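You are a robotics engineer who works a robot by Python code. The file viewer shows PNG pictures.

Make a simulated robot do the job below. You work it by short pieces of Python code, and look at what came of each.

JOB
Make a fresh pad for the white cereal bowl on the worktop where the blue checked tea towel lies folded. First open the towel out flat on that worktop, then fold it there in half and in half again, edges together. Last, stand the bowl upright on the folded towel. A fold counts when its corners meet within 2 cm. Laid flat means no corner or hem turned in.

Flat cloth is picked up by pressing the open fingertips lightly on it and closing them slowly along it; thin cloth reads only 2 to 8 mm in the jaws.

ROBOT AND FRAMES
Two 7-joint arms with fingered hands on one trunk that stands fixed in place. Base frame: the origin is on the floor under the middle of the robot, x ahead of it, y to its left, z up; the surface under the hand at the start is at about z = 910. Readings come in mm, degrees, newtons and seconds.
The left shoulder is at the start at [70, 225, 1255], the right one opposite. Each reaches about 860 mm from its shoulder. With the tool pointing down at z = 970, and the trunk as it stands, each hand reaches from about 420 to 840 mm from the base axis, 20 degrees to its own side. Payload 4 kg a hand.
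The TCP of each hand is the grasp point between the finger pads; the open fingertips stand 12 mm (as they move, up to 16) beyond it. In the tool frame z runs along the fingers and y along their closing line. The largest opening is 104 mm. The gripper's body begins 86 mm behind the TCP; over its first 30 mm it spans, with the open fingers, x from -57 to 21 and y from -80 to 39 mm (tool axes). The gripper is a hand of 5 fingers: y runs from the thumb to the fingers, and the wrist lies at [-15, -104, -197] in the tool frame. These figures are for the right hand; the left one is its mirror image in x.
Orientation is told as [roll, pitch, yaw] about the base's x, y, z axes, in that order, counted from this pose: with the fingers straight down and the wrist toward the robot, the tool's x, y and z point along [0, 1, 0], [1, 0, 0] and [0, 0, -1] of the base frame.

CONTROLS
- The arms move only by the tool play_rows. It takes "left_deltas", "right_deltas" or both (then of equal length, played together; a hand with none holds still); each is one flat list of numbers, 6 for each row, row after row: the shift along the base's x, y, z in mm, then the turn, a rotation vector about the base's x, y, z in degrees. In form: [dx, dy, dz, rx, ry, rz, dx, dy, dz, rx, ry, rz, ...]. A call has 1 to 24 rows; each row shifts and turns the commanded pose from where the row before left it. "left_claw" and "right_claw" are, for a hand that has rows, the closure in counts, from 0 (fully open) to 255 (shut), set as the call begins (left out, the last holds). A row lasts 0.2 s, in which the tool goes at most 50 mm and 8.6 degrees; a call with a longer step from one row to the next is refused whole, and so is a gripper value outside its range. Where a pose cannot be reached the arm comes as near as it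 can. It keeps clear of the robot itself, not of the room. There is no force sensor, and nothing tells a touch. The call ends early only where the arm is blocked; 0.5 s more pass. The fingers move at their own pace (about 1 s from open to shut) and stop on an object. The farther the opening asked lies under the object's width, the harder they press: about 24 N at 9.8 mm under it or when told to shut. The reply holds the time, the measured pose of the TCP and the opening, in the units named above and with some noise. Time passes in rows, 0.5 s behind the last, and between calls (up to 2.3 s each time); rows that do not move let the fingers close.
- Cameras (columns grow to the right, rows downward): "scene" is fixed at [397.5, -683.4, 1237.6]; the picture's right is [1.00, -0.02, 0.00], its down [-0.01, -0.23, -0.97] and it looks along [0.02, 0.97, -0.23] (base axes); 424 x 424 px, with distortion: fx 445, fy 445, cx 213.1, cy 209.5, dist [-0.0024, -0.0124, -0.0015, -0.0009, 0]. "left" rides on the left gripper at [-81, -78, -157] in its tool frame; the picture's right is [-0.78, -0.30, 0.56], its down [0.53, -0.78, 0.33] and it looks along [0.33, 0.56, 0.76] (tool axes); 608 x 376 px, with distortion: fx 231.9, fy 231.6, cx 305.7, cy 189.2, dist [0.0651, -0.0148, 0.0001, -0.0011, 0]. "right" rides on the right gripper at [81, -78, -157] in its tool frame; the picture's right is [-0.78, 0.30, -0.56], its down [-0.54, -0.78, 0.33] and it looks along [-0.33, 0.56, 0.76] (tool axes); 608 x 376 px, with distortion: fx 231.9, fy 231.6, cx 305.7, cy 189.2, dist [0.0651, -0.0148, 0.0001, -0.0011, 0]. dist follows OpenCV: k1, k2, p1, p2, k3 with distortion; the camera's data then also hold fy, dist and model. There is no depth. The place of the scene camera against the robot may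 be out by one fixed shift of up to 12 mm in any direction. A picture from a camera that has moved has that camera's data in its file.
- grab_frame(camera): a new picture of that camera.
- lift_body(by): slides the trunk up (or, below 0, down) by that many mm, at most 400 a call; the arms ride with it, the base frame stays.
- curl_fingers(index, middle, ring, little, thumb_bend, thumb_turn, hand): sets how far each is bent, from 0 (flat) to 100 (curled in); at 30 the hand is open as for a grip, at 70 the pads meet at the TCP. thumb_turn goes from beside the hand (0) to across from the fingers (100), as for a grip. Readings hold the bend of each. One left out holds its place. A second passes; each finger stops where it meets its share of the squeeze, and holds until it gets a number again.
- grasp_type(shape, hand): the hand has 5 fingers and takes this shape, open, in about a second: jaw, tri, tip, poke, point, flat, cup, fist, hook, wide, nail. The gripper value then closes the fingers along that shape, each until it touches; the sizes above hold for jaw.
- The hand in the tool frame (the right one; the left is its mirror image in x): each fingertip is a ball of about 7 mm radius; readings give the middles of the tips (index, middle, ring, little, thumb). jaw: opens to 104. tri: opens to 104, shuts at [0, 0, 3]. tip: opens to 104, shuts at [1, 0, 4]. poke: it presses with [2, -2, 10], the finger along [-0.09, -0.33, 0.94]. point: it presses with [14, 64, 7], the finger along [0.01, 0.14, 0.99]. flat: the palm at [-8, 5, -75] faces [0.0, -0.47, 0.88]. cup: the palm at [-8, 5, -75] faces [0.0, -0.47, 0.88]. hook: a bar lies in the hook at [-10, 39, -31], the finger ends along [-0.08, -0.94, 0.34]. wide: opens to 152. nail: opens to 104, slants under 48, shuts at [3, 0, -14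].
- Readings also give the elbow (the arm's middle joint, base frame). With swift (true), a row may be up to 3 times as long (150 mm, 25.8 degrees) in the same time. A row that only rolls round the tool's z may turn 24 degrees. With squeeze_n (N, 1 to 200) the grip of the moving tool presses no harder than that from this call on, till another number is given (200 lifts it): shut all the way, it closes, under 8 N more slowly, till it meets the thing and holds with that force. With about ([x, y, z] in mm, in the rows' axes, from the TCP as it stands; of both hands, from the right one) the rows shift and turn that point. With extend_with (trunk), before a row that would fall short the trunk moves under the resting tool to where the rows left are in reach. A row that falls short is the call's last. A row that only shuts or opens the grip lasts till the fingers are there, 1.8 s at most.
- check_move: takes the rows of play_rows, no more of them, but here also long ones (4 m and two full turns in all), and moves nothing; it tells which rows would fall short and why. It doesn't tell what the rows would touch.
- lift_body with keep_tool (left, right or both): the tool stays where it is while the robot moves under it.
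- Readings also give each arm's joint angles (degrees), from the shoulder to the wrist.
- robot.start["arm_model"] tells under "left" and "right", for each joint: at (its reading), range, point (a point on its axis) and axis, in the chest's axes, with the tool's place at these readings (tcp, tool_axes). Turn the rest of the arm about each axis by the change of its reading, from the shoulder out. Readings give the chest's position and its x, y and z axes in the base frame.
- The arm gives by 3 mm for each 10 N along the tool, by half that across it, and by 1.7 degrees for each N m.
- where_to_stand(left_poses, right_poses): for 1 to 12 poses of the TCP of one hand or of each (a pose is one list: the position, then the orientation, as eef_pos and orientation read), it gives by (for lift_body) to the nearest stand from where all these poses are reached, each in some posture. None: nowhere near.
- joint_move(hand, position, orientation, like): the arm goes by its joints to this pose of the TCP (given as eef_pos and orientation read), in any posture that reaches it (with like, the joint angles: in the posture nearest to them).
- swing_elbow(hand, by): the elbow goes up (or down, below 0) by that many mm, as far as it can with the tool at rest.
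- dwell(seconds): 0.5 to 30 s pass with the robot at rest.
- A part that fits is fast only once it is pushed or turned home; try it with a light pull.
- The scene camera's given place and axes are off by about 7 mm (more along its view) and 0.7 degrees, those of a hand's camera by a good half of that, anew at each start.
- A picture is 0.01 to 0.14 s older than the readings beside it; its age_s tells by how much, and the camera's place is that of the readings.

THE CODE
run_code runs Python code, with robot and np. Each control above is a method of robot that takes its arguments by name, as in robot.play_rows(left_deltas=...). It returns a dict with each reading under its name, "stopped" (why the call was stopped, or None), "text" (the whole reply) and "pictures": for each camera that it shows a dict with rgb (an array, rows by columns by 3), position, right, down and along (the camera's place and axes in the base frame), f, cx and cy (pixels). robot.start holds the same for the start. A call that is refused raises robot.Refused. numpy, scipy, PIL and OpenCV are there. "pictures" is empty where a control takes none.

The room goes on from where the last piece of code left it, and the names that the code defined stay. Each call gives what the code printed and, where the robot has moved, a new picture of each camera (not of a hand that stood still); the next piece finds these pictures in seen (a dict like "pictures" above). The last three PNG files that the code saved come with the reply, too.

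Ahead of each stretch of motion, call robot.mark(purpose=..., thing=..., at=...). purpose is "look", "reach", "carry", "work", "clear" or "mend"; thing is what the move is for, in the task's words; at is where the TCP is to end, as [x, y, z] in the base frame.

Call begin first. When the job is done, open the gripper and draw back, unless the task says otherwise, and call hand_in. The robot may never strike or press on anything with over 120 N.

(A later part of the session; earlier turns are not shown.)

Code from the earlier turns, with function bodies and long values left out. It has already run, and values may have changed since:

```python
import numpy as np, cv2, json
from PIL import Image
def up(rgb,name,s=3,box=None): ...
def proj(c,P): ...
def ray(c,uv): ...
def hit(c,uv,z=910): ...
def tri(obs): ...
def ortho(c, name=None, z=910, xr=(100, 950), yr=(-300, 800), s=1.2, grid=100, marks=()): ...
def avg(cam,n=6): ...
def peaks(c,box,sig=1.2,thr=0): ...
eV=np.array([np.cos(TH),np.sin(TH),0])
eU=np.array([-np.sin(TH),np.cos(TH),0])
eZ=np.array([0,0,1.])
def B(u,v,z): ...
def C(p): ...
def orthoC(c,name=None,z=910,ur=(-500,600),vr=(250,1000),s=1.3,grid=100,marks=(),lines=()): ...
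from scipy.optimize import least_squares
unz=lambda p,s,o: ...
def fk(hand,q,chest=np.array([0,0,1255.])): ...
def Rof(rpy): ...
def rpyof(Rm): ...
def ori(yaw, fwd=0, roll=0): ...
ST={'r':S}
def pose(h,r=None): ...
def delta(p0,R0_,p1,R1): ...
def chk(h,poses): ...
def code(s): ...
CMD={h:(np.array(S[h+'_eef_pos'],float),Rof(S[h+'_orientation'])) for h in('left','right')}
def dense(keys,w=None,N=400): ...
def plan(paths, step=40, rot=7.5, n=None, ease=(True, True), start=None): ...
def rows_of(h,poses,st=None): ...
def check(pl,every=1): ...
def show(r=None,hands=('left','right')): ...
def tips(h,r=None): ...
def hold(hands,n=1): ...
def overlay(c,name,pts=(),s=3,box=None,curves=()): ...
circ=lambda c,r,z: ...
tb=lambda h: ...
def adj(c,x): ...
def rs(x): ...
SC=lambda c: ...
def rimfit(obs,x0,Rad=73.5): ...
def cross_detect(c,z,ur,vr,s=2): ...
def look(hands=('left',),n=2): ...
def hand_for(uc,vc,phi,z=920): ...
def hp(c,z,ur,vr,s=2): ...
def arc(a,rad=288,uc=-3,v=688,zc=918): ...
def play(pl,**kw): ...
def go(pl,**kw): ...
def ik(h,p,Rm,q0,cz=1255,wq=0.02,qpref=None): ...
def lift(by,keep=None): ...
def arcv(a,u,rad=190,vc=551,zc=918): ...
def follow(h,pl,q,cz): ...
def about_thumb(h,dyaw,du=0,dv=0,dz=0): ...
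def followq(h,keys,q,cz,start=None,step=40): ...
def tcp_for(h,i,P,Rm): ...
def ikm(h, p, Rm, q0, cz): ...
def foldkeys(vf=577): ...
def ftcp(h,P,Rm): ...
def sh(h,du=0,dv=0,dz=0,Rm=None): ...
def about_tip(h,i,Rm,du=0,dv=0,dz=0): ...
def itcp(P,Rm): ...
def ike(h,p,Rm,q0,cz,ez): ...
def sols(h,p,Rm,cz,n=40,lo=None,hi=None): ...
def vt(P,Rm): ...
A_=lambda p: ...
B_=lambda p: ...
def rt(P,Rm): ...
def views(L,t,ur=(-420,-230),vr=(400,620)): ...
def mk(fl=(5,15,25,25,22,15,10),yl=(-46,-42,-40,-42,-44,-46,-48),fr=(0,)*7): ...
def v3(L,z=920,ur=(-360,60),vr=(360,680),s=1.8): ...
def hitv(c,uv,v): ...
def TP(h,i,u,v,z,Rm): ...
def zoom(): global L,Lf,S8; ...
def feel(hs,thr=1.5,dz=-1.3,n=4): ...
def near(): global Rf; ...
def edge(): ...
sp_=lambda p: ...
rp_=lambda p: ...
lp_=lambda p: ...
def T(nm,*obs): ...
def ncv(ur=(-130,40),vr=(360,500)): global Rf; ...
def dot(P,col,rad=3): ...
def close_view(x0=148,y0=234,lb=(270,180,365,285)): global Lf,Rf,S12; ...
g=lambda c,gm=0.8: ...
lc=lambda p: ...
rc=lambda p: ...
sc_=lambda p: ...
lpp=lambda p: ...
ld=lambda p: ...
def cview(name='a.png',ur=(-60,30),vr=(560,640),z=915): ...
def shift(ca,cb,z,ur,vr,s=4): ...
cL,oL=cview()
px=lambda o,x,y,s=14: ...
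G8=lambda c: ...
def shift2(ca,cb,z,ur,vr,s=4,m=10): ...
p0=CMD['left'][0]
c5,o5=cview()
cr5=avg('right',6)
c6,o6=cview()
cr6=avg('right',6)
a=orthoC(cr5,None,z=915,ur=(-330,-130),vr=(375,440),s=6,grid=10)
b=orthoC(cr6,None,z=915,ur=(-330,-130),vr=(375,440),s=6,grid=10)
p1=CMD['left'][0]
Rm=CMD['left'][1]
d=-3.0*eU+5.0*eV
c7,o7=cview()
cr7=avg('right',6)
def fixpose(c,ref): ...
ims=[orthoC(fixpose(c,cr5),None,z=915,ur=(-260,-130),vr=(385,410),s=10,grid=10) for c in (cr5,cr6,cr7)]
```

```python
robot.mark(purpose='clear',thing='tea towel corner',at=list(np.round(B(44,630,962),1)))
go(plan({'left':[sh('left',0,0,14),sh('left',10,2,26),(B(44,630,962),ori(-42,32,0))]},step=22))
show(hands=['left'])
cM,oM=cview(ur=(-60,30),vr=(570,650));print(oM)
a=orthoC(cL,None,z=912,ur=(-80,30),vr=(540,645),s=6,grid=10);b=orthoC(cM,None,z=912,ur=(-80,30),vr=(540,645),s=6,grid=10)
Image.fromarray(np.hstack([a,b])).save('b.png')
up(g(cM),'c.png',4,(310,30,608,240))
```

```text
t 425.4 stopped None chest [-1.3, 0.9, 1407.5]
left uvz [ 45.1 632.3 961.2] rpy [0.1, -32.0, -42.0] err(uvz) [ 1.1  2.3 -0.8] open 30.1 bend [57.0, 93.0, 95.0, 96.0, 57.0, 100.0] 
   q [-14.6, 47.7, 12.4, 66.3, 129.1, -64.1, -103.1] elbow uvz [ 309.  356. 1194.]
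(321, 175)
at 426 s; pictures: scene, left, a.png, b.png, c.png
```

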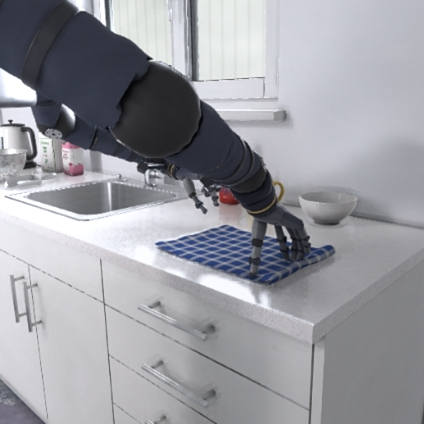

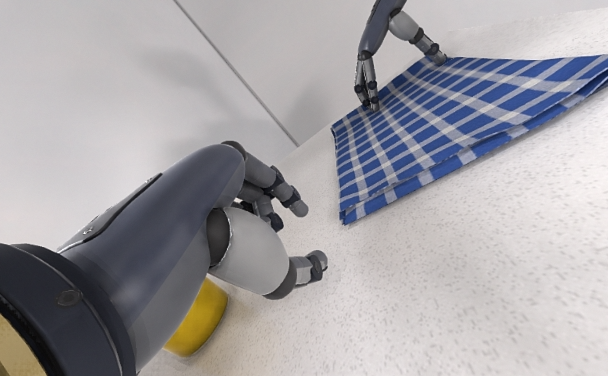

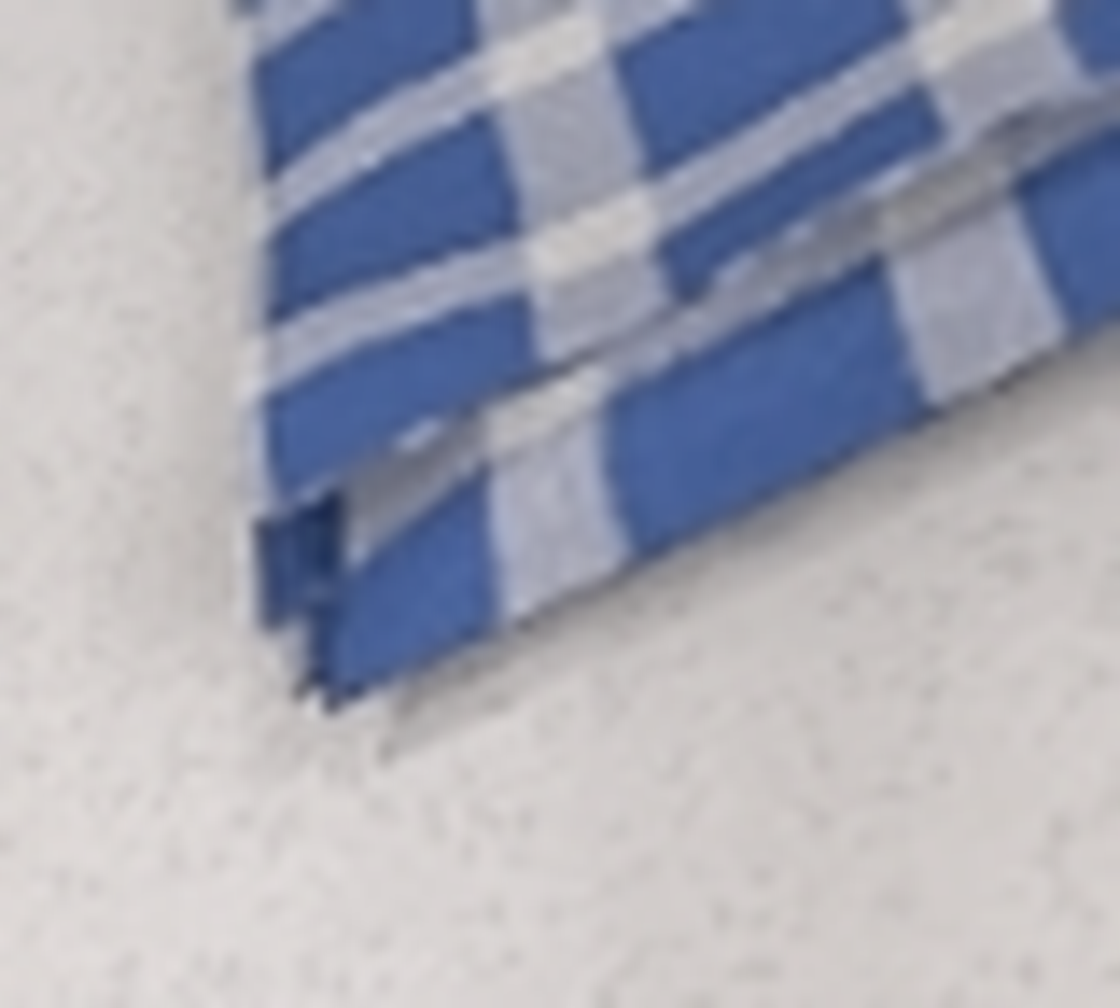

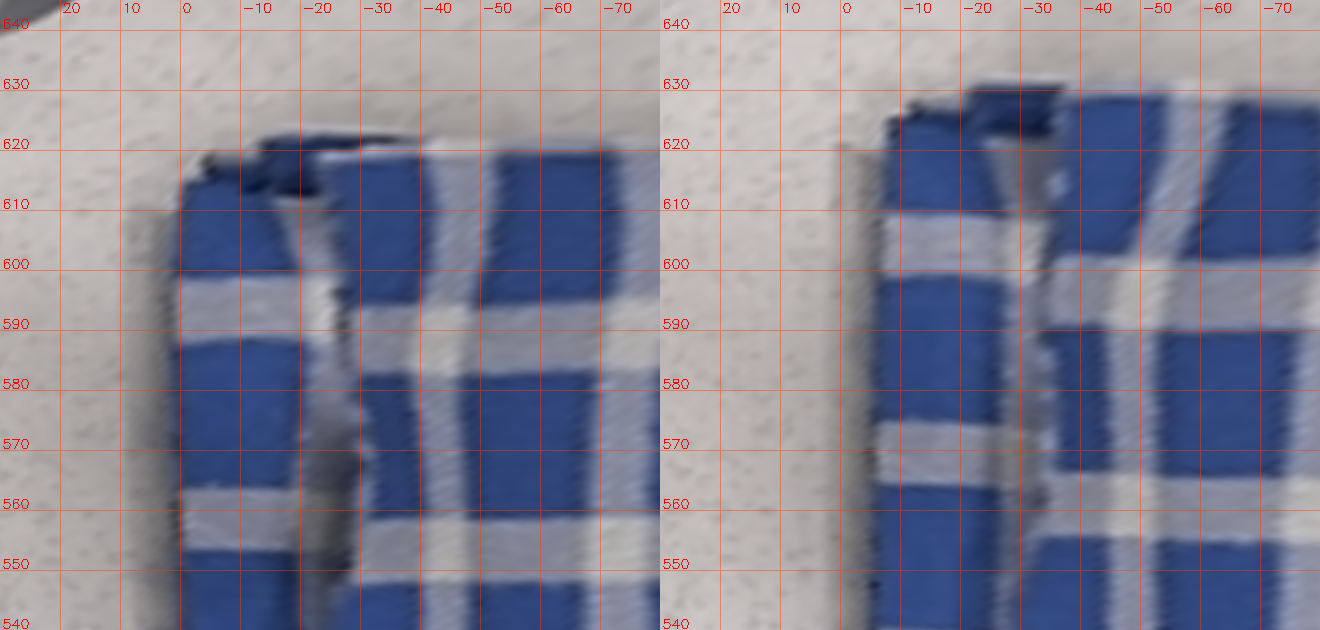

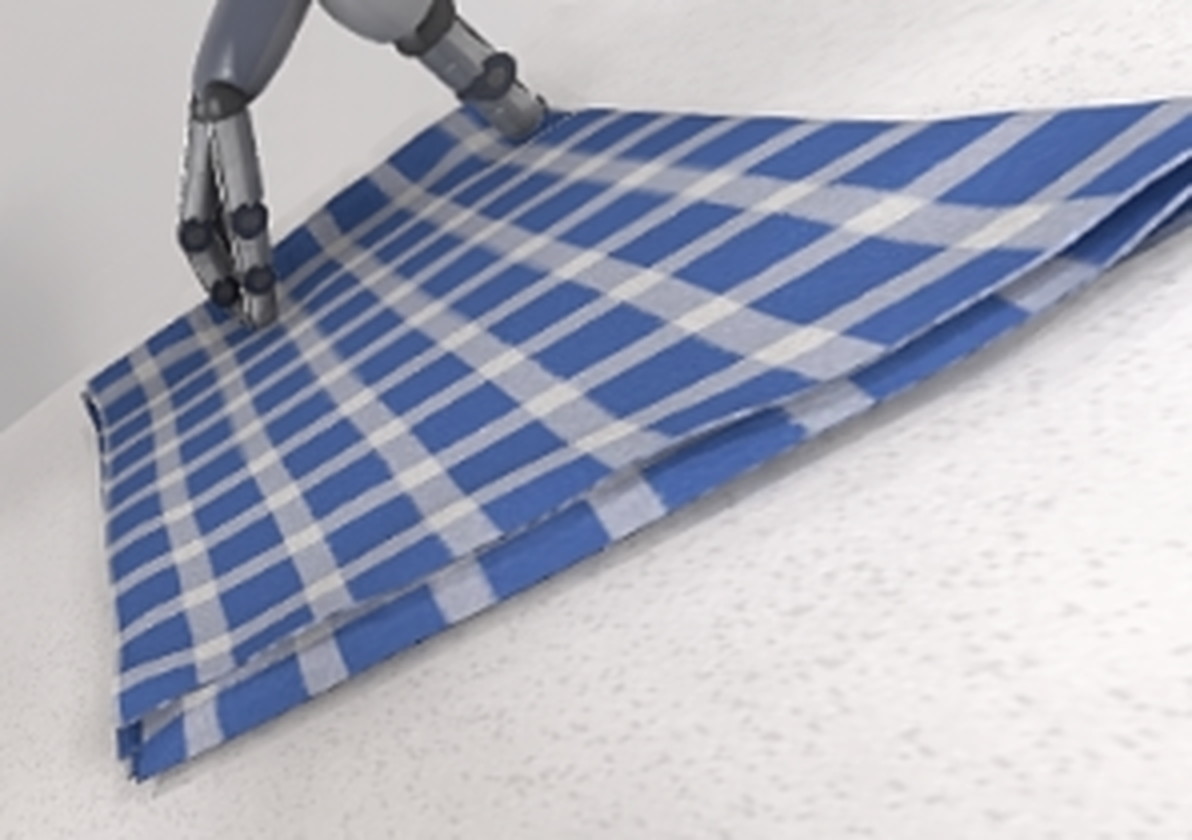

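```python
tp=TP('left',0,16,631,946,ori(-45,-18,0))
robot.mark(purpose='look',thing='tea towel corners',at=list(np.round(tp[0],1)))
go(plan({'left':[tp]},step=30))
show(hands=['left']);print(tips('left')[[0,4]].round(1))
cN=avg('left',10);print(C(np.array(cN['position'])))
q=proj(cN,B(-14,620,915));oN=(int(q[0])-36,int(q[1])-36);print(oN)
up(g(cN),'a.png',14,(*oN,oN[0]+72,oN[1]+72))
orthoC(cN,'b.png',z=912,ur=(-60,30),vr=(570,650),s=8,grid=10)
up(g(cM),'c.png',28,(oM[0]+8,oM[1]+22,oM[0]+44,oM[1]+58))
```

```text
t 428.7 stopped None chest [0.4, -0.2, 1407.8]
left uvz [ 37.1 633.6 957. ] rpy [0.1, 18.1, -44.9] err(uvz) [ 0.8  1.8 -1.6] open 30.1 bend [57.0, 93.0, 95.0, 96.0, 57.0, 100.0] 
   q [9.3, 66.3, -26.0, 85.3, 80.6, -59.4, -44.4] elbow uvz [ 293.  447. 1268.]
[[ 16.9 632.8 944.4]
 [ 59.5 633.8 961.8]]
[  63.07  551.54 1130.2 ]
(275, 141)
at 430 s; pictures: scene, left, a.png, b.png, c.png
```

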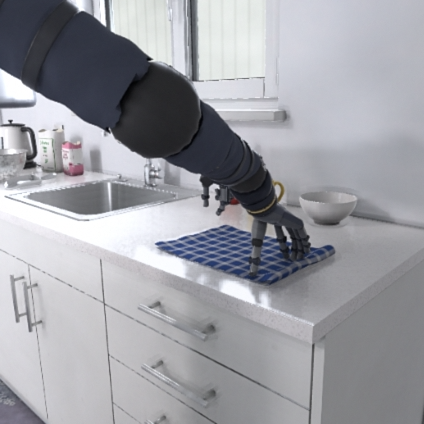

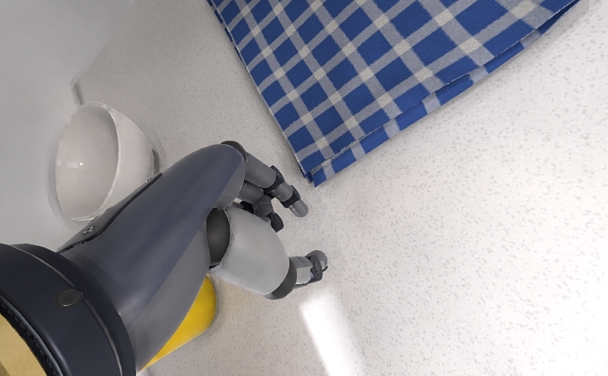

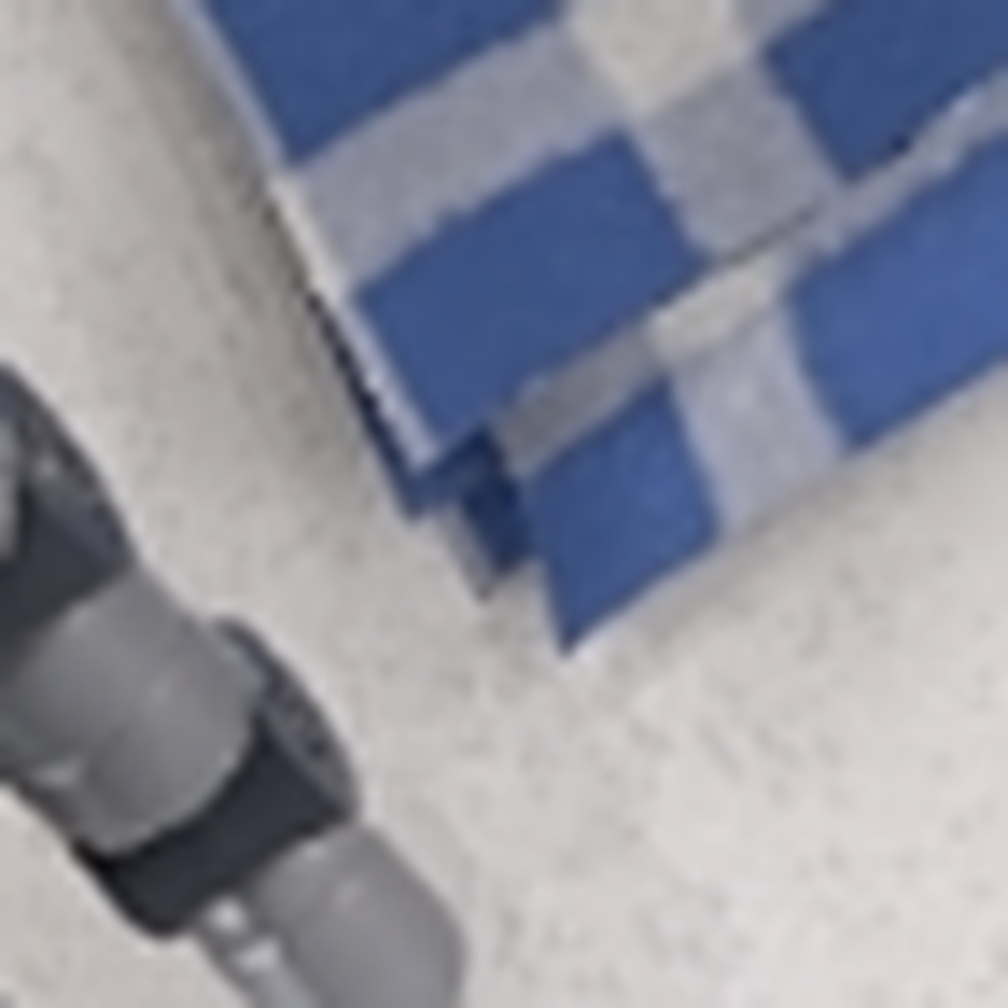

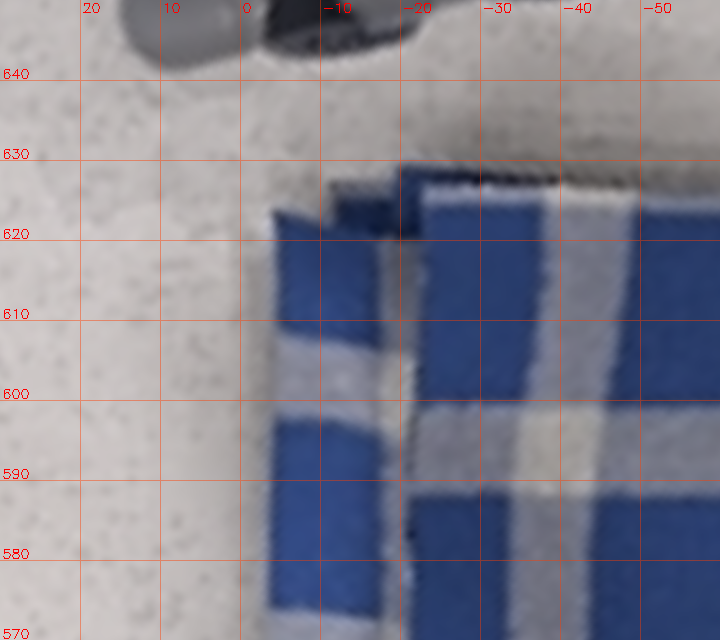

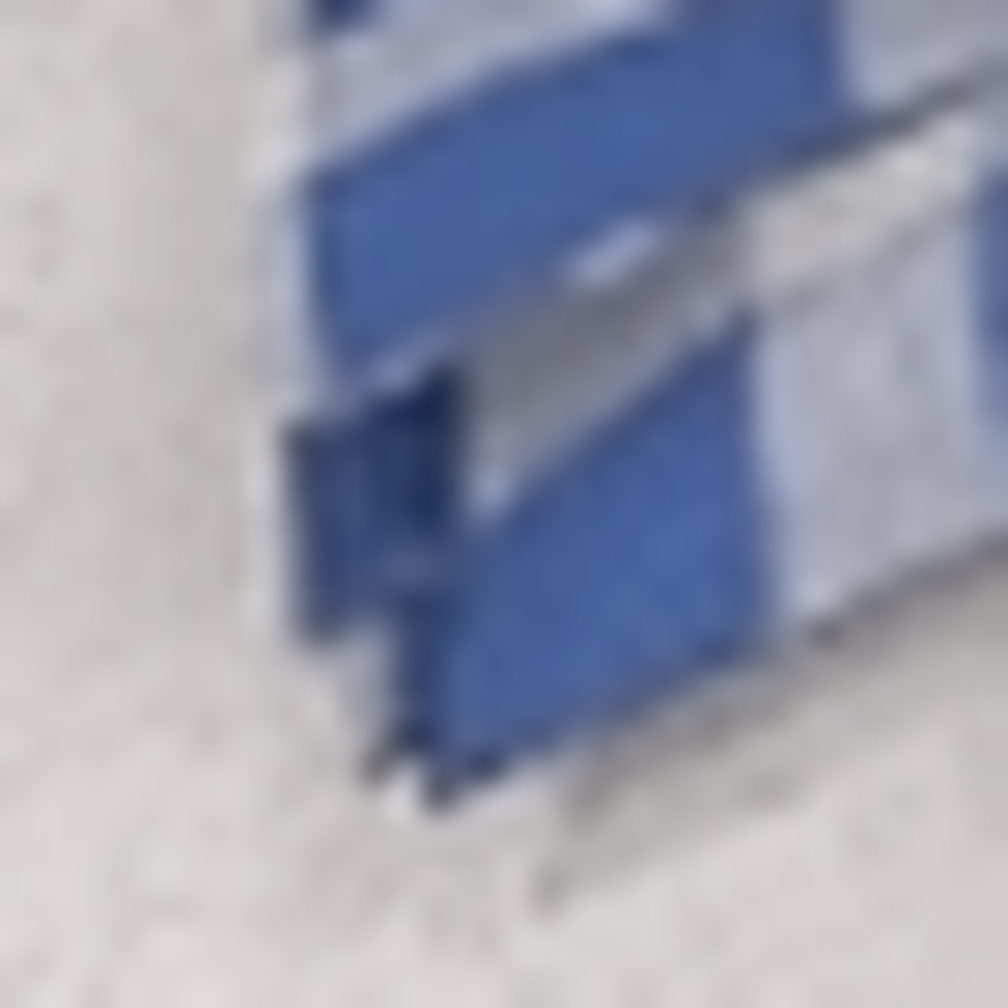

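```python
oM2=(oM[0]+8,oM[1]+22)
PM={'A':px(oM2,432,815,28),'B':px(oM2,300,655,28),'C':px(oM2,362,790,28),'D':px(oM2,296,425,28)}
PN={'A':px(oN,565,662),'B':px(oN,412,524),'C':px(oN,485,604),'D':px(oN,417,474)}
def gaps(obs):
    P={}
    for k in 'ABCD':
        p,e=tri([(c,d[k]) for c,d in obs if k in d]);P[k]=C(p);print(k,P[k].round(1),np.round(e,1))
    for a,b in ['AB','AC','AD','BC','BD','CD']:
        d=P[a]-P[b];print(a+b,round(np.linalg.norm(d[:2]),1),round(np.linalg.norm(d),1),end=' | ')
    print();return P
PP=gaps([(cM,PM),(cN,PN)])
```

```text
A [ -2.5 622.7 915.8] [0.2 0.2]
B [-18.8 628.9 913.9] [0.5 0.5]
C [-10.8 627.4 912.5] [0.4 0.4]
D [-18.  622.7 923.8] [0.1 0.1]
AB 17.4 17.5 | AC 9.5 10.0 | AD 15.5 17.4 | BC 8.2 8.3 | BD 6.3 11.7 | CD 8.6 14.2 |
at 430 s; pictures: none, as the robot has not moved
```

```python
robot.mark(purpose='clear',thing='tea towel',at=list(np.round(B(-386,376,1219),1)))
go(plan({'right':[sh('right',0,0,25),(B(-290,452,1030),ori(58,0,0)),(B(-386,376,1219),ori(110,0,0))]},step=40),right_claw=0)
show()
cN2=fixpose(avg('left',10),cN)
a=Image.fromarray(G8(cN)).crop((*oN,oN[0]+72,oN[1]+72)).resize((720,720),Image.LANCZOS);b=Image.fromarray(G8(cN2)).crop((*oN,oN[0]+72,oN[1]+72)).resize((720,720),Image.LANCZOS)
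Image.fromarray(np.hstack([np.array(a),np.array(b)])).save('a.png')
cr8=avg('right',8);orthoC(cr8,'b.png',z=917,ur=(-360,50),vr=(360,660),s=3,grid=50)
s8=SC(avg('scene',10));up(g(s8),'c.png',5,(140,170,380,300))
```

```text
t 432.8 stopped None chest [-0.4, 0.5, 1408.4]
left uvz [ 36.1 633.2 956.1] rpy [0.1, 17.9, -44.9] err(uvz) [-0.1  1.4 -2.5] open 30.1 bend [57.0, 93.0, 95.0, 96.0, 57.0, 100.0] 
   q [9.3, 66.2, -26.0, 85.3, 80.6, -59.3, -44.5] elbow uvz [ 292.  448. 1274.]
right uvz [-385.2  377.9 1218.3] rpy [-0.2, 0.0, 110.1] err(uvz) [ 0.8  1.9 -0.7] open 97.6 bend [31.0, 30.0, 30.0, 32.0, 34.0, 97.0] 
   q [82.8, 21.5, -76.4, 74.6, 112.1, -78.9, -59.4] elbow uvz [-500.   37. 1374.]
at 437 s; pictures: scene, right, a.png, b.png, c.png
```

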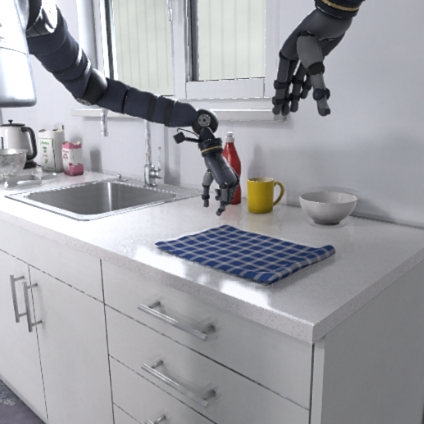

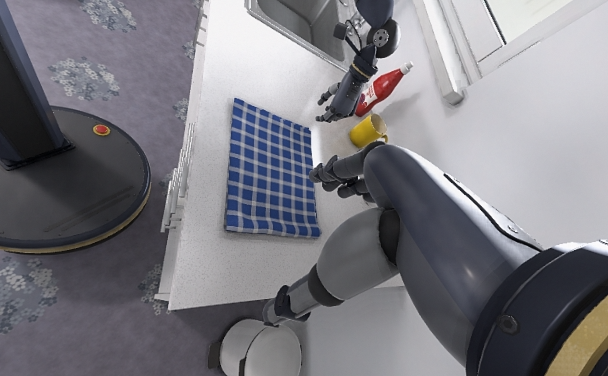

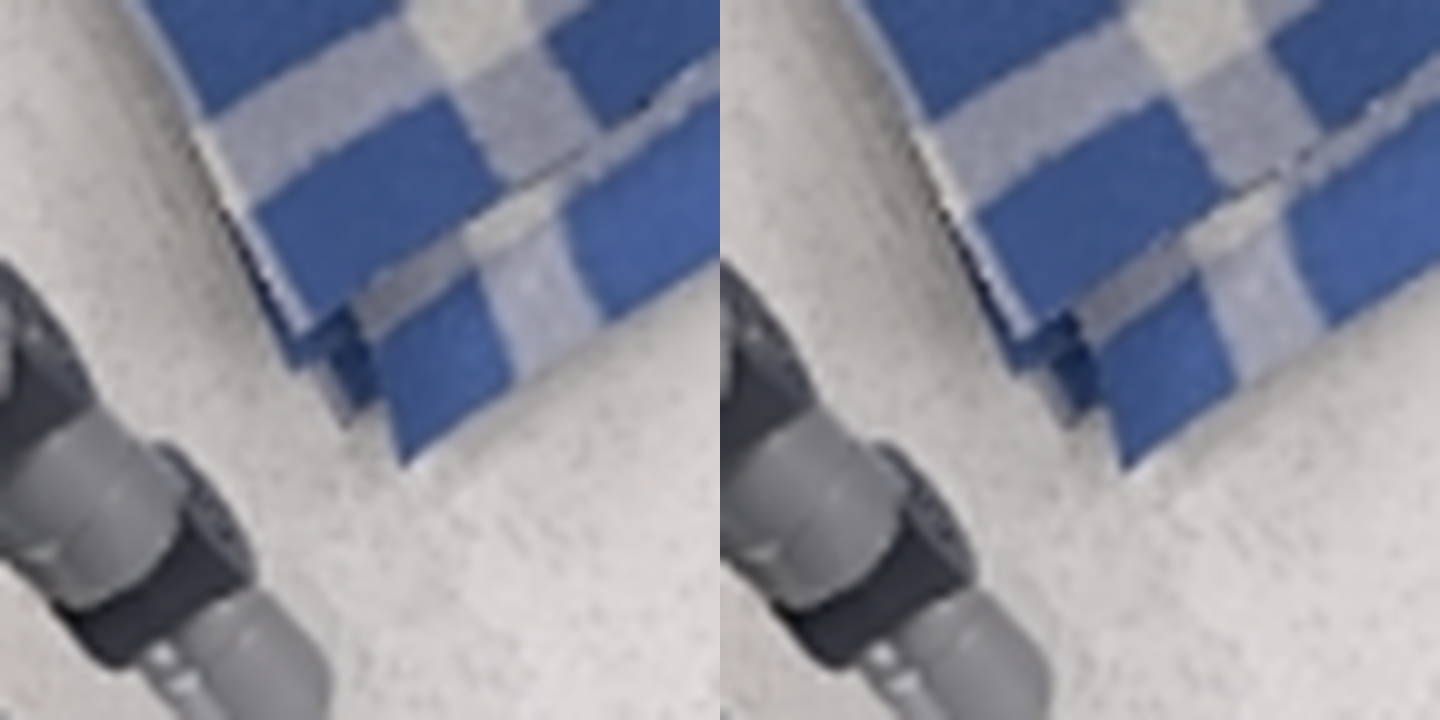

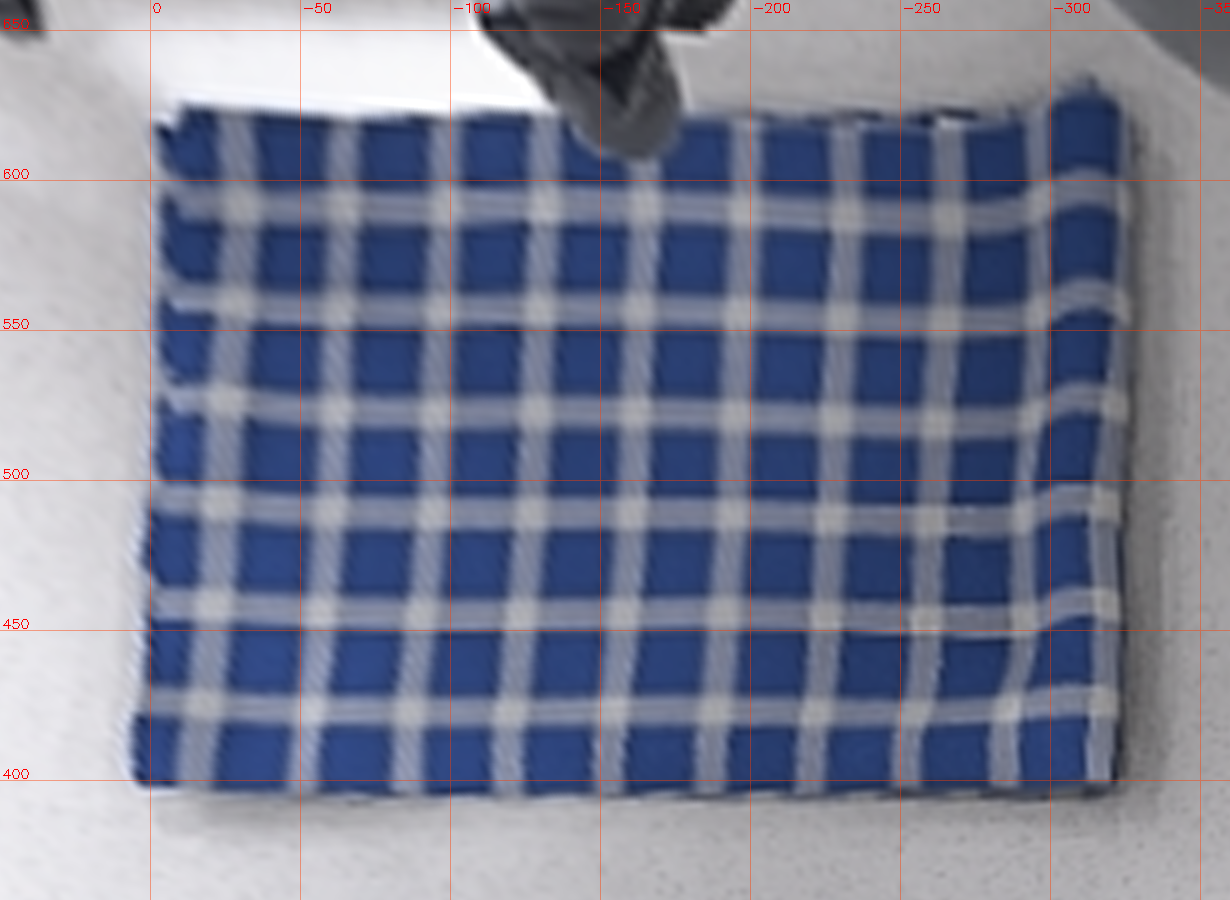

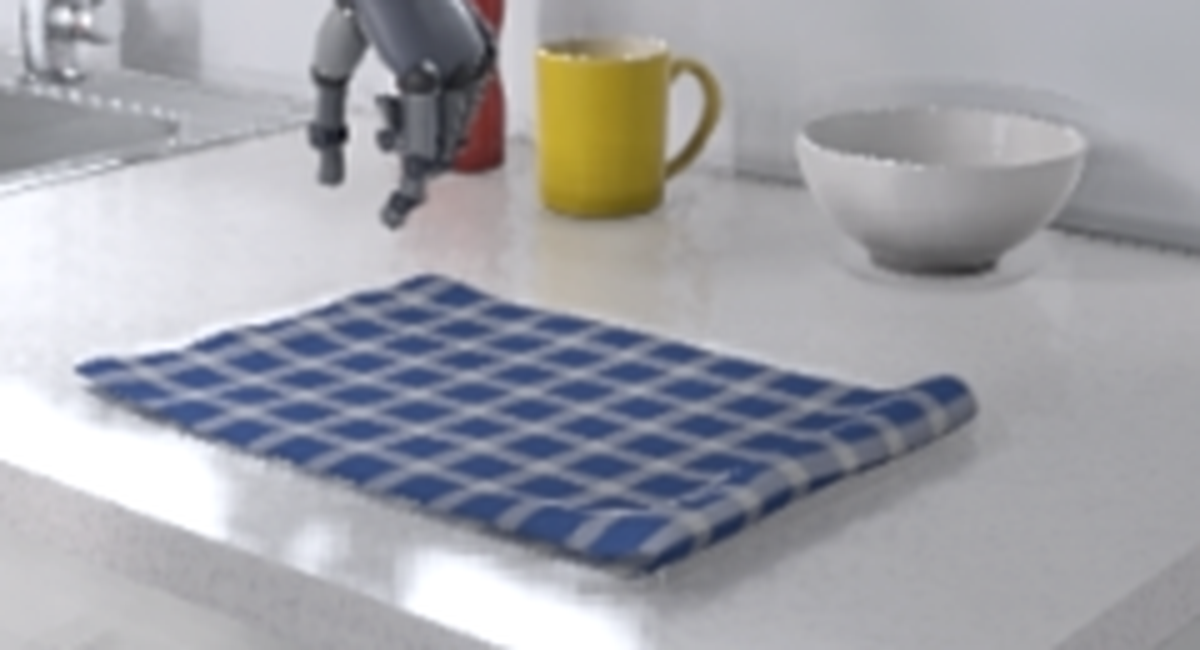

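```python
s9=SC(avg('scene',24))
up(g(s9),'a.png',24,(146,228,196,262))
up(g(cr8),'b.png',16,(212,84,268,130))
cN3=avg('left',8)
up(g(cN3),'c.png',5,(30,80,190,240))
print('scene cam',C(np.array(s9['position'])))
```

```text
scene cam [-749.95 -196.51 1222.09]
at 443 s; pictures: a.png, b.png, c.png
```

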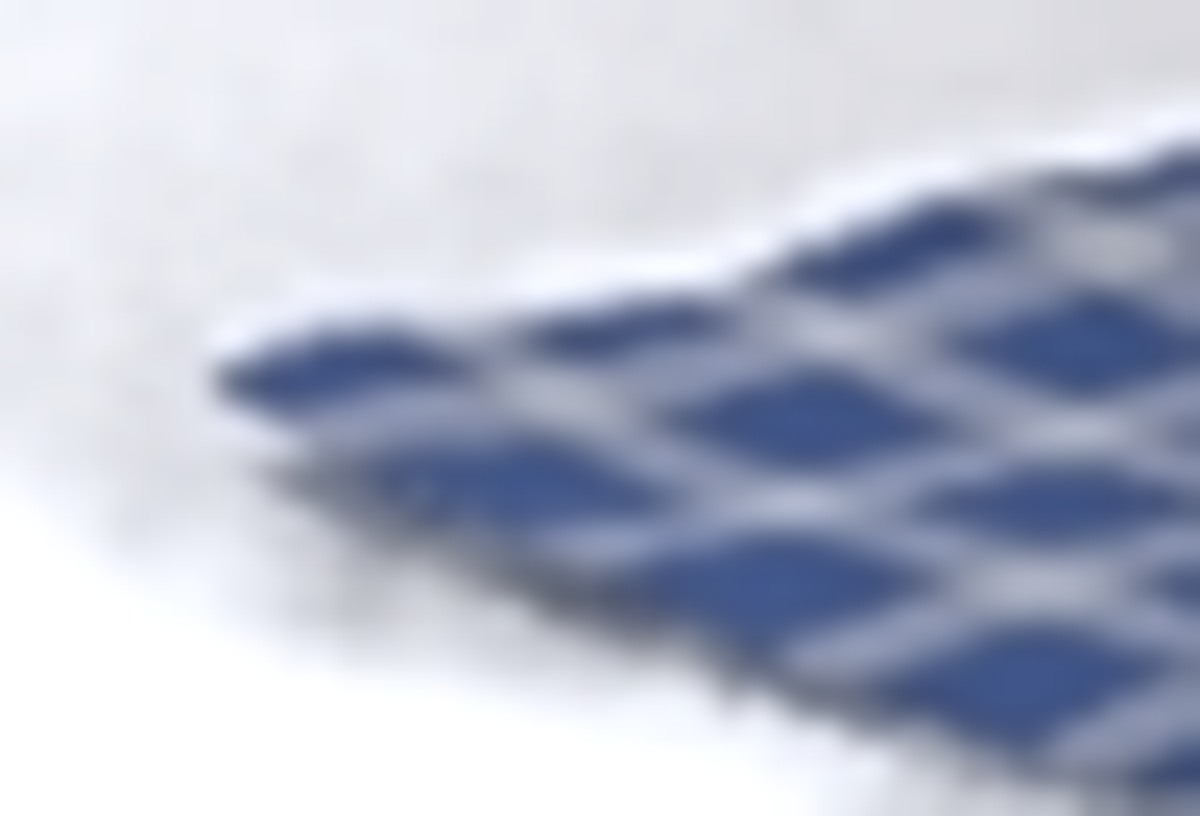

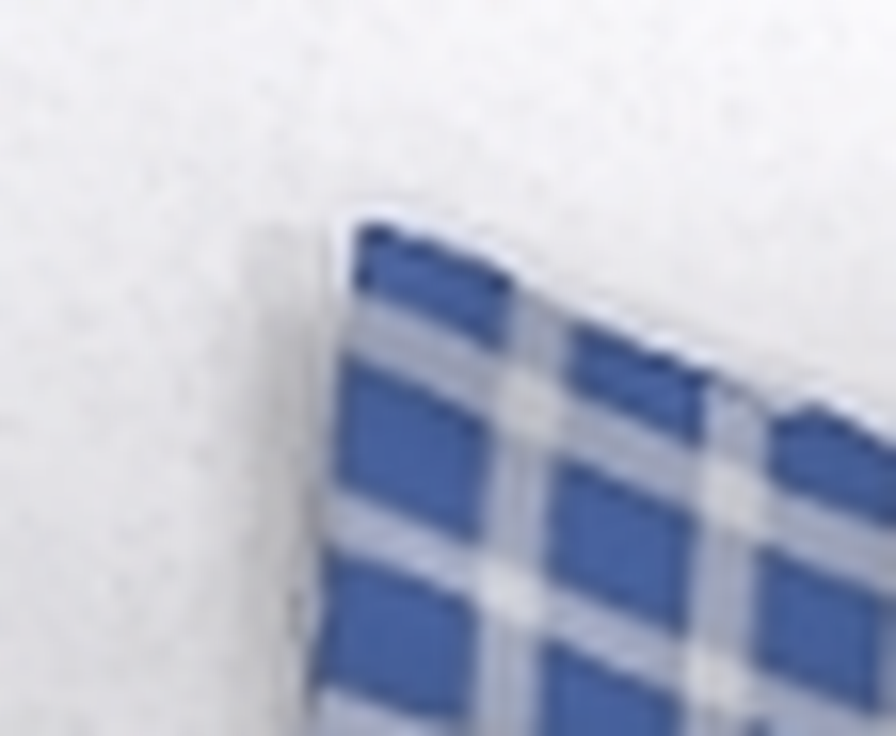

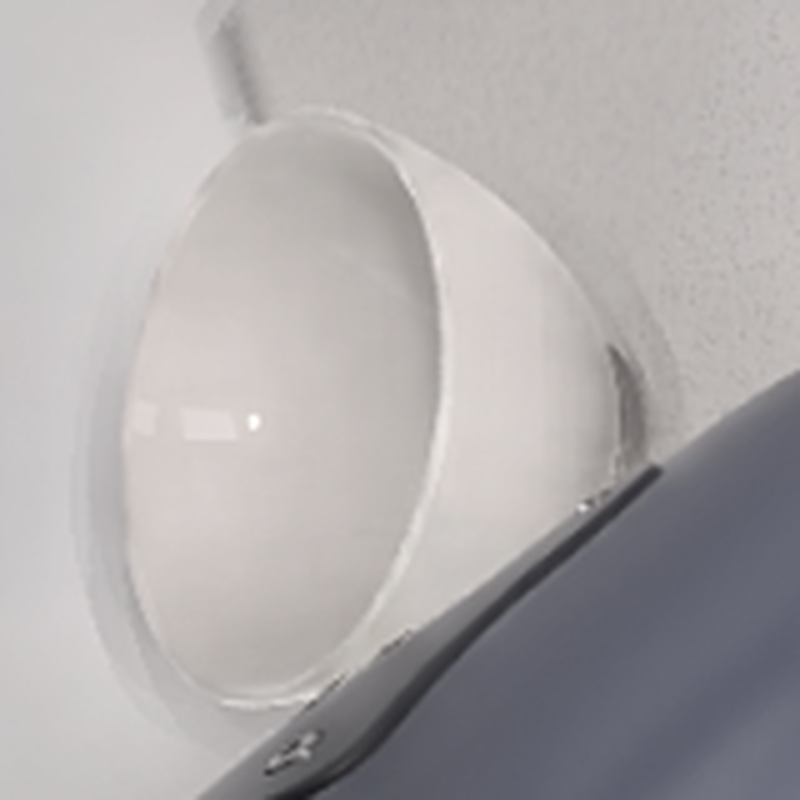

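```python
ptsL=[px((30,80),x,y,5) for x,y in [(310,107),(370,122),(420,185),(447,280),(450,380),(435,490),(400,580),(355,655),(300,700),(240,708),(180,675),(135,590),(121,480),(128,370),(155,270),(195,190),(245,128)]]
ptsS=[px((140,170),x,y,5) for x,y in [(796,140),(820,118),(880,108),(940,105),(1010,112),(1065,125),(1088,146),(1050,163),(980,170),(900,167),(835,158)]]
x,e=rimfit([(cN3,ptsL)],np.r_[B(-175,852,982),0,0]);print(C(x[:3]).round(1),x[3:].round(3),e)
x2,e=rimfit([(cN3,ptsL),(s8,ptsS)],np.r_[B(-175,852,982),0,0]);print(C(x2[:3]).round(1),x2[3:].round(3),e)
def rimfit2(obs,x0):
    th=np.linspace(0,2*np.pi,1500)
    def f(x):
        P=x[:3]+x[3]*np.c_[np.cos(th),np.sin(th),0*th];out=[]
        for c,pts in obs:
            uv=proj(c,P);out+=[np.min(np.linalg.norm(uv-p,axis=1)) for p in pts]
        return out
    o=least_squares(f,x0,x_scale=10);return o.x,np.sqrt(np.mean(o.fun**2))
x3,e=rimfit2([(cN3,ptsL),(s8,ptsS)],np.r_[B(-175,852,982),73.5]);print(C(x3[:3]).round(1),x3[3],e)
# profile from the scene picture
cen=x3[:3];d=cen-np.array(s8['position']);d[2]=0;d/=np.linalg.norm(d);side=np.cross(d,eZ)
def onplane(c,uv):
    o=np.array(c['position']);P1=hit(c,uv,900);r=P1-o;t=((cen-o)@d)/(r@d);P=o+t*r;return round((P-cen)@side,1),round(P[2],1)
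for x_,y_ in [(796,140),(800,170),(815,200),(840,228),(866,248),(872,262),(1088,146),(1082,175),(1062,208),(1035,235),(1003,253),(997,266)]:
    print(onplane(s8,px((140,170),x_,y_,5)),end=' ')
up(g(s9),'a.png',14,(290,180,368,236))
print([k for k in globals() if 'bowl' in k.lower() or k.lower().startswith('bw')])
```

```text
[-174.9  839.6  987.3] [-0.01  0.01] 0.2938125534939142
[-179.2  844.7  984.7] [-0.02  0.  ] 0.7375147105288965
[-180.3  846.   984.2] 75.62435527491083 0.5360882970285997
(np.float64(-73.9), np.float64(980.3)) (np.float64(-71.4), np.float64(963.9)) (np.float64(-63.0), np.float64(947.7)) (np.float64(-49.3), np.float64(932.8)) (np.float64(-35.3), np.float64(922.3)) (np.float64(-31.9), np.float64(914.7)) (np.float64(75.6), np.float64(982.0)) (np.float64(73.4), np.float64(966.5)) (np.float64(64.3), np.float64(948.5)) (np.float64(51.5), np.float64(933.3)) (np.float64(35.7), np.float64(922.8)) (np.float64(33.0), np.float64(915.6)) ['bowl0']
at 443 s; pictures: a.png
```

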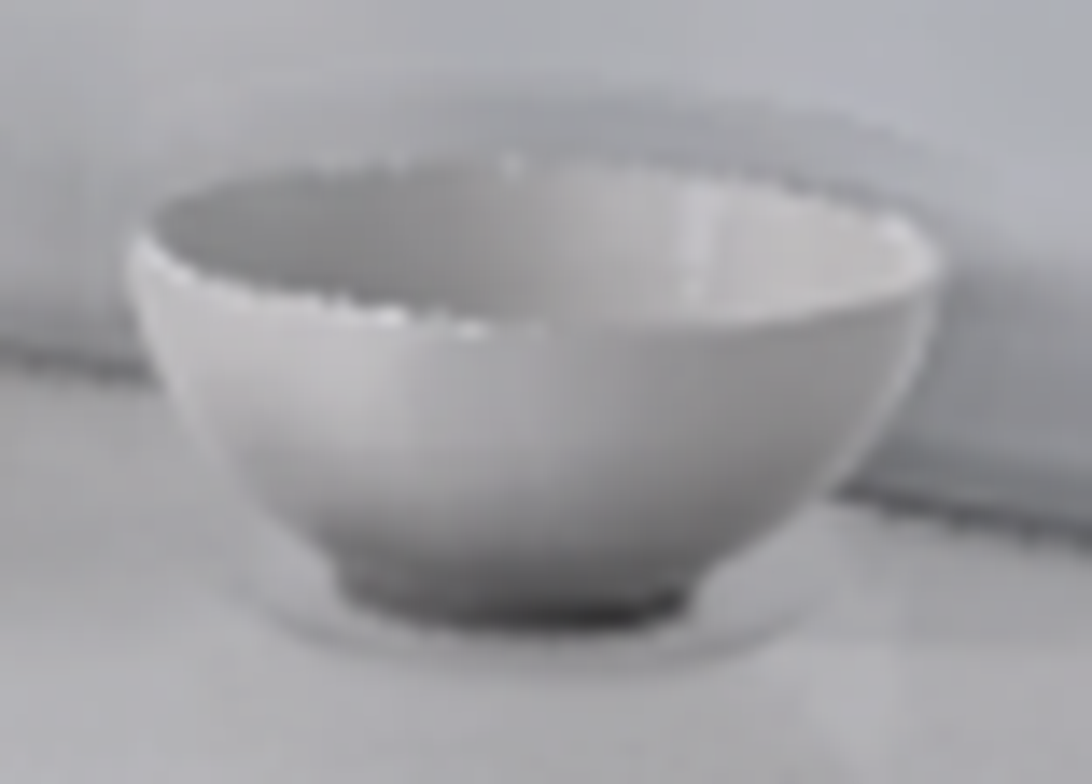

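```python
qL=np.array(ST['r']['left_joint angles'])
bc=np.array([-179,846.])
def head(yaw): return np.array([np.cos(np.radians(yaw)),np.sin(np.radians(yaw)),0])
def gpose(cu,cv,z,yaw,pit=50,rad=67,back=0,xo=5):
    Rm=ori(yaw,pit,0);p=B(cu,cv,z)-rad*head(yaw)-xo*Rm[:,0]-back*Rm[:,2];return (p,Rm)
for cz in (1407,1350,1300,1260,1220):
    for y0 in (12,22):
        Q,e,m=followq('left',[(B(-20,650,1010),ori(-20,15,0)),gpose(*bc,957,y0,back=80),gpose(*bc,957,y0)],qL,cz)
        s=f'{cz} y0={y0} grasp e={e:.1f} m={m:.0f} q={Q[-1].round()} |'
        for y1 in (-10,-25,-45,-60):
            Q2,e2,m2=followq('left',[gpose(*bc,985,y0),gpose(-170,680,1000,(y0+y1)/2),gpose(-163,508,990,y1),gpose(-163,508,965,y1),gpose(-163,508,965,y1,back=90)],Q[-1],cz,start={'left':gpose(*bc,957,y0)})
            s+=f' {y1}: {e2:.1f}/{m2:.0f}'
        print(s)
```

```text
1407 y0=12 grasp e=0.0 m=43 q=[ 14.  27.  -9.  56.  42.  17. -11.] | -10: 0.0/15 -25: 0.0/17 -45: 0.0/49 -60: 0.0/47
1407 y0=22 grasp e=0.0 m=23 q=[ 16.   8.  17.  58.  17.  11. -14.] | -10: 0.0/15 -25: 0.0/16 -45: 0.0/32 -60: 0.0/32
1350 y0=12 grasp e=0.2 m=23 q=[ 24.  50. -50.  70. 109.  34. -43.] | -10: 0.0/13 -25: 0.0/22 -45: 0.0/40 -60: 0.0/49
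1350 y0=22 grasp e=0.1 m=15 q=[ 21.  42. -40.  72. 119.  40. -63.] | -10: 0.0/13 -25: 0.0/22 -45: 0.0/39 -60: 0.0/39
1300 y0=12 grasp e=0.0 m=22 q=[ 19.  52. -37.  80. 120.  29. -60.] | -10: 0.0/3 -25: 0.0/13 -45: 0.0/33 -60: 0.0/38
1300 y0=22 grasp e=0.0 m=5 q=[ 17.  42. -29.  82. 129.  38. -79.] | -10: 0.0/3 -25: 0.0/13 -45: 0.0/29 -60: 0.0/29
1260 y0=12 grasp e=0.0 m=14 q=[ 16.  53. -29.  86. 133.  27. -75.] | -10: 13.1/0 -25: 0.1/0 -45: 0.0/25 -60: 0.1/25
1260 y0=22 grasp e=53.3 m=0 q=[-66. 141.   4.  97. 164.  63. -14.] | -10: 32.9/0 -25: 29.8/0 -45: 29.3/0 -60: 29.7/0
1220 y0=12 grasp e=0.0 m=28 q=[ 13.  19.  16.  92.  24. -22.  -8.] | -10: 37.7/0 -25: 0.0/2 -45: 0.0/0 -60: 0.0/33
1220 y0=22 grasp e=28.0 m=0 q=[-66. 139.   8.  97. 164.  66. -18.] | -10: 37.7/0 -25: 7.6/0 -45: 6.5/0 -60: 6.9/0
at 443 s; pictures: none, as the robot has not moved
```

```python
keys=[(B(-10,655,1005),ori(-25,8,0)),(B(-70,705,1022),ori(0,38,0)),gpose(*bc,957,12,back=75)]
pl=plan({'left':keys},step=36);print(len(pl['left']),check(pl))
pl2=plan({'left':keys+[gpose(*bc,957,12),gpose(*bc,985,12),gpose(-170,680,1000,-16),gpose(-163,508,990,-45),gpose(-163,508,965,-45)]},step=36);print(len(pl2['left']),check(pl2))
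```

```text
14 every row is in reach
left fingertips at the last pose, as now bent (base frame): [[624.0, 446.0, 1018.0], [567.0, 443.0, 1032.0], [555.0, 457.0, 1034.0], [547.0, 468.0, 1038.0], [593.0, 440.0, 984.0]]
27 every row is in reach
left fingertips at the last pose, as now bent (base frame): [[438.0, 276.0, 978.0], [405.0, 322.0, 991.0], [410.0, 340.0, 993.0], [414.0, 352.0, 997.0], [416.0, 298.0, 943.0]]
at 445 s; pictures: scene
```

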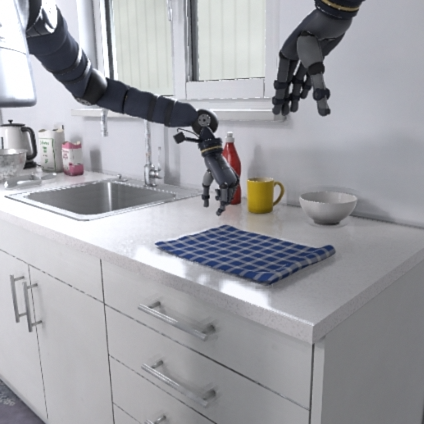

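```python
robot.mark(purpose='reach',thing='white cereal bowl',at=list(np.round(gpose(*bc,957,12)[0],1)))
ST['r']=robot.grasp_type(shape='jaw',hand='left')
go(pl,left_claw=110,squeeze_n=200)
show(hands=['left']);print(tips('left').round(1),ST['r']['left_fingertips'])
cb=avg('left',6);up(g(cb),'a.png',2)
```

```text
t 449.9 stopped None chest [-0.4, 0.7, 1407.1]
left uvz [-115.6  741.5 1004.1] rpy [0.0, -49.9, 11.8] err(uvz) [-0.2  2.6 -1.1] open 58.6 bend [48.0, 47.0, 47.0, 47.0, 47.0, 100.0] 
   q [-0.1, 21.2, 8.2, 80.9, 40.1, 2.6, -18.9] elbow uvz [ 187.  309. 1103.]
[[-134.7  760.7 1029.4]
 [-121.2  769.7 1028.9]
 [-105.1  777.9 1032.8]
 [ -88.8  778.8 1041.4]
 [-103.4  724.2  974. ]] [[-5.5, 36.4, 4.0], [10.8, 36.1, 4.4], [28.7, 37.9, 0.4], [42.8, 39.1, -11.4], [0.7, -36.7, 3.2]]
at 451 s; pictures: scene, left, a.png
```

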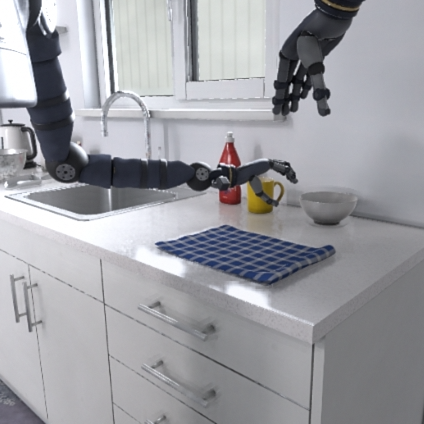

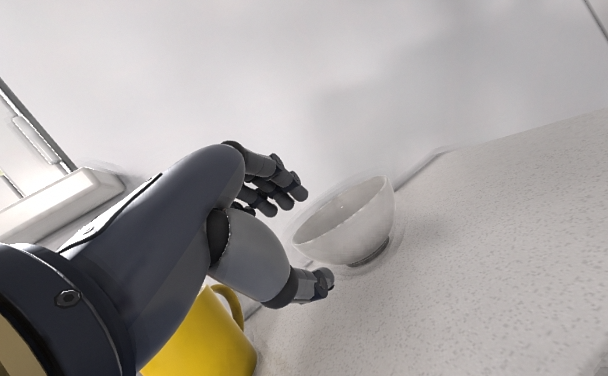

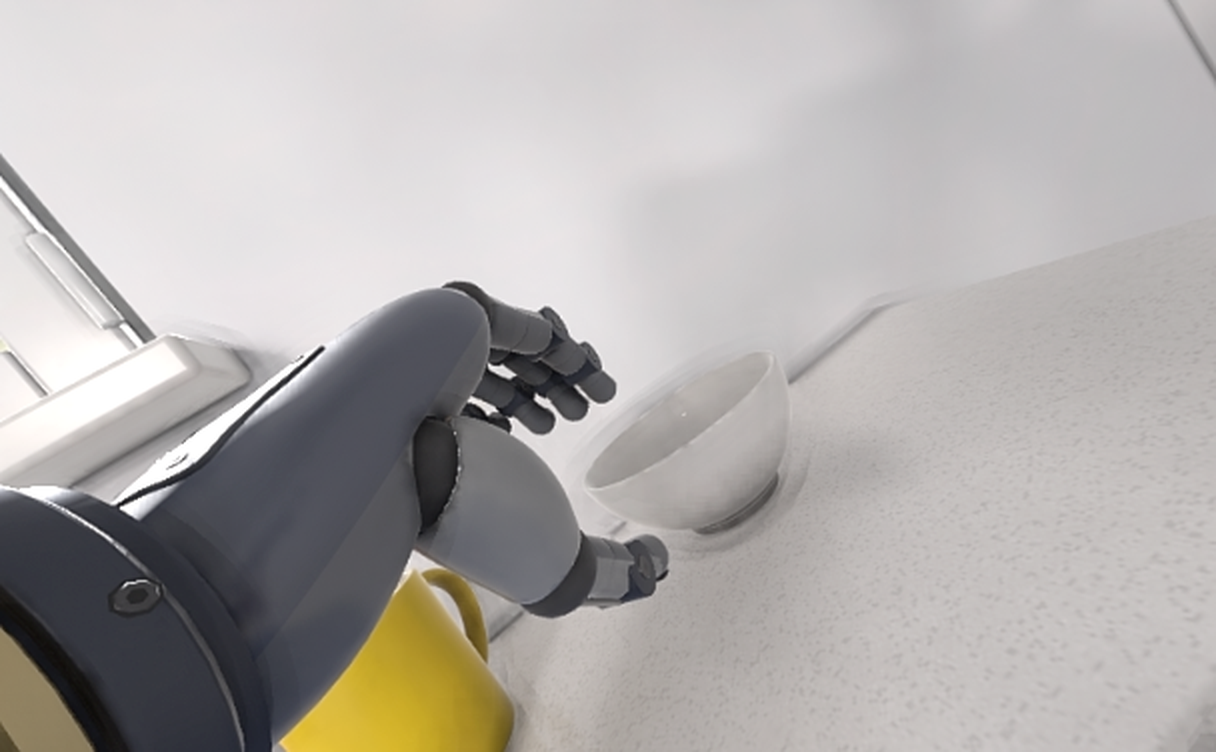

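```python
im=np.clip((cb['rgb'].astype(float)-110)*2.2,0,255)
up(im,'a.png',8,(280,165,410,280))
uv=proj(cb,np.array(circ(x3[:3],x3[3],x3[2])))
I=np.array(Image.open('a.png'));
for p in uv: cv2.circle(I,(int((p[0]+.5-280)*8),int((p[1]+.5-165)*8)),2,(255,0,0),-1)
uv=proj(cb,np.array(circ(x3[:3],32.5,910)))
for p in uv: cv2.circle(I,(int((p[0]+.5-280)*8),int((p[1]+.5-165)*8)),2,(0,0,255),-1)
Image.fromarray(I).save('a.png')
```

```text
at 451 s; pictures: a.png
```

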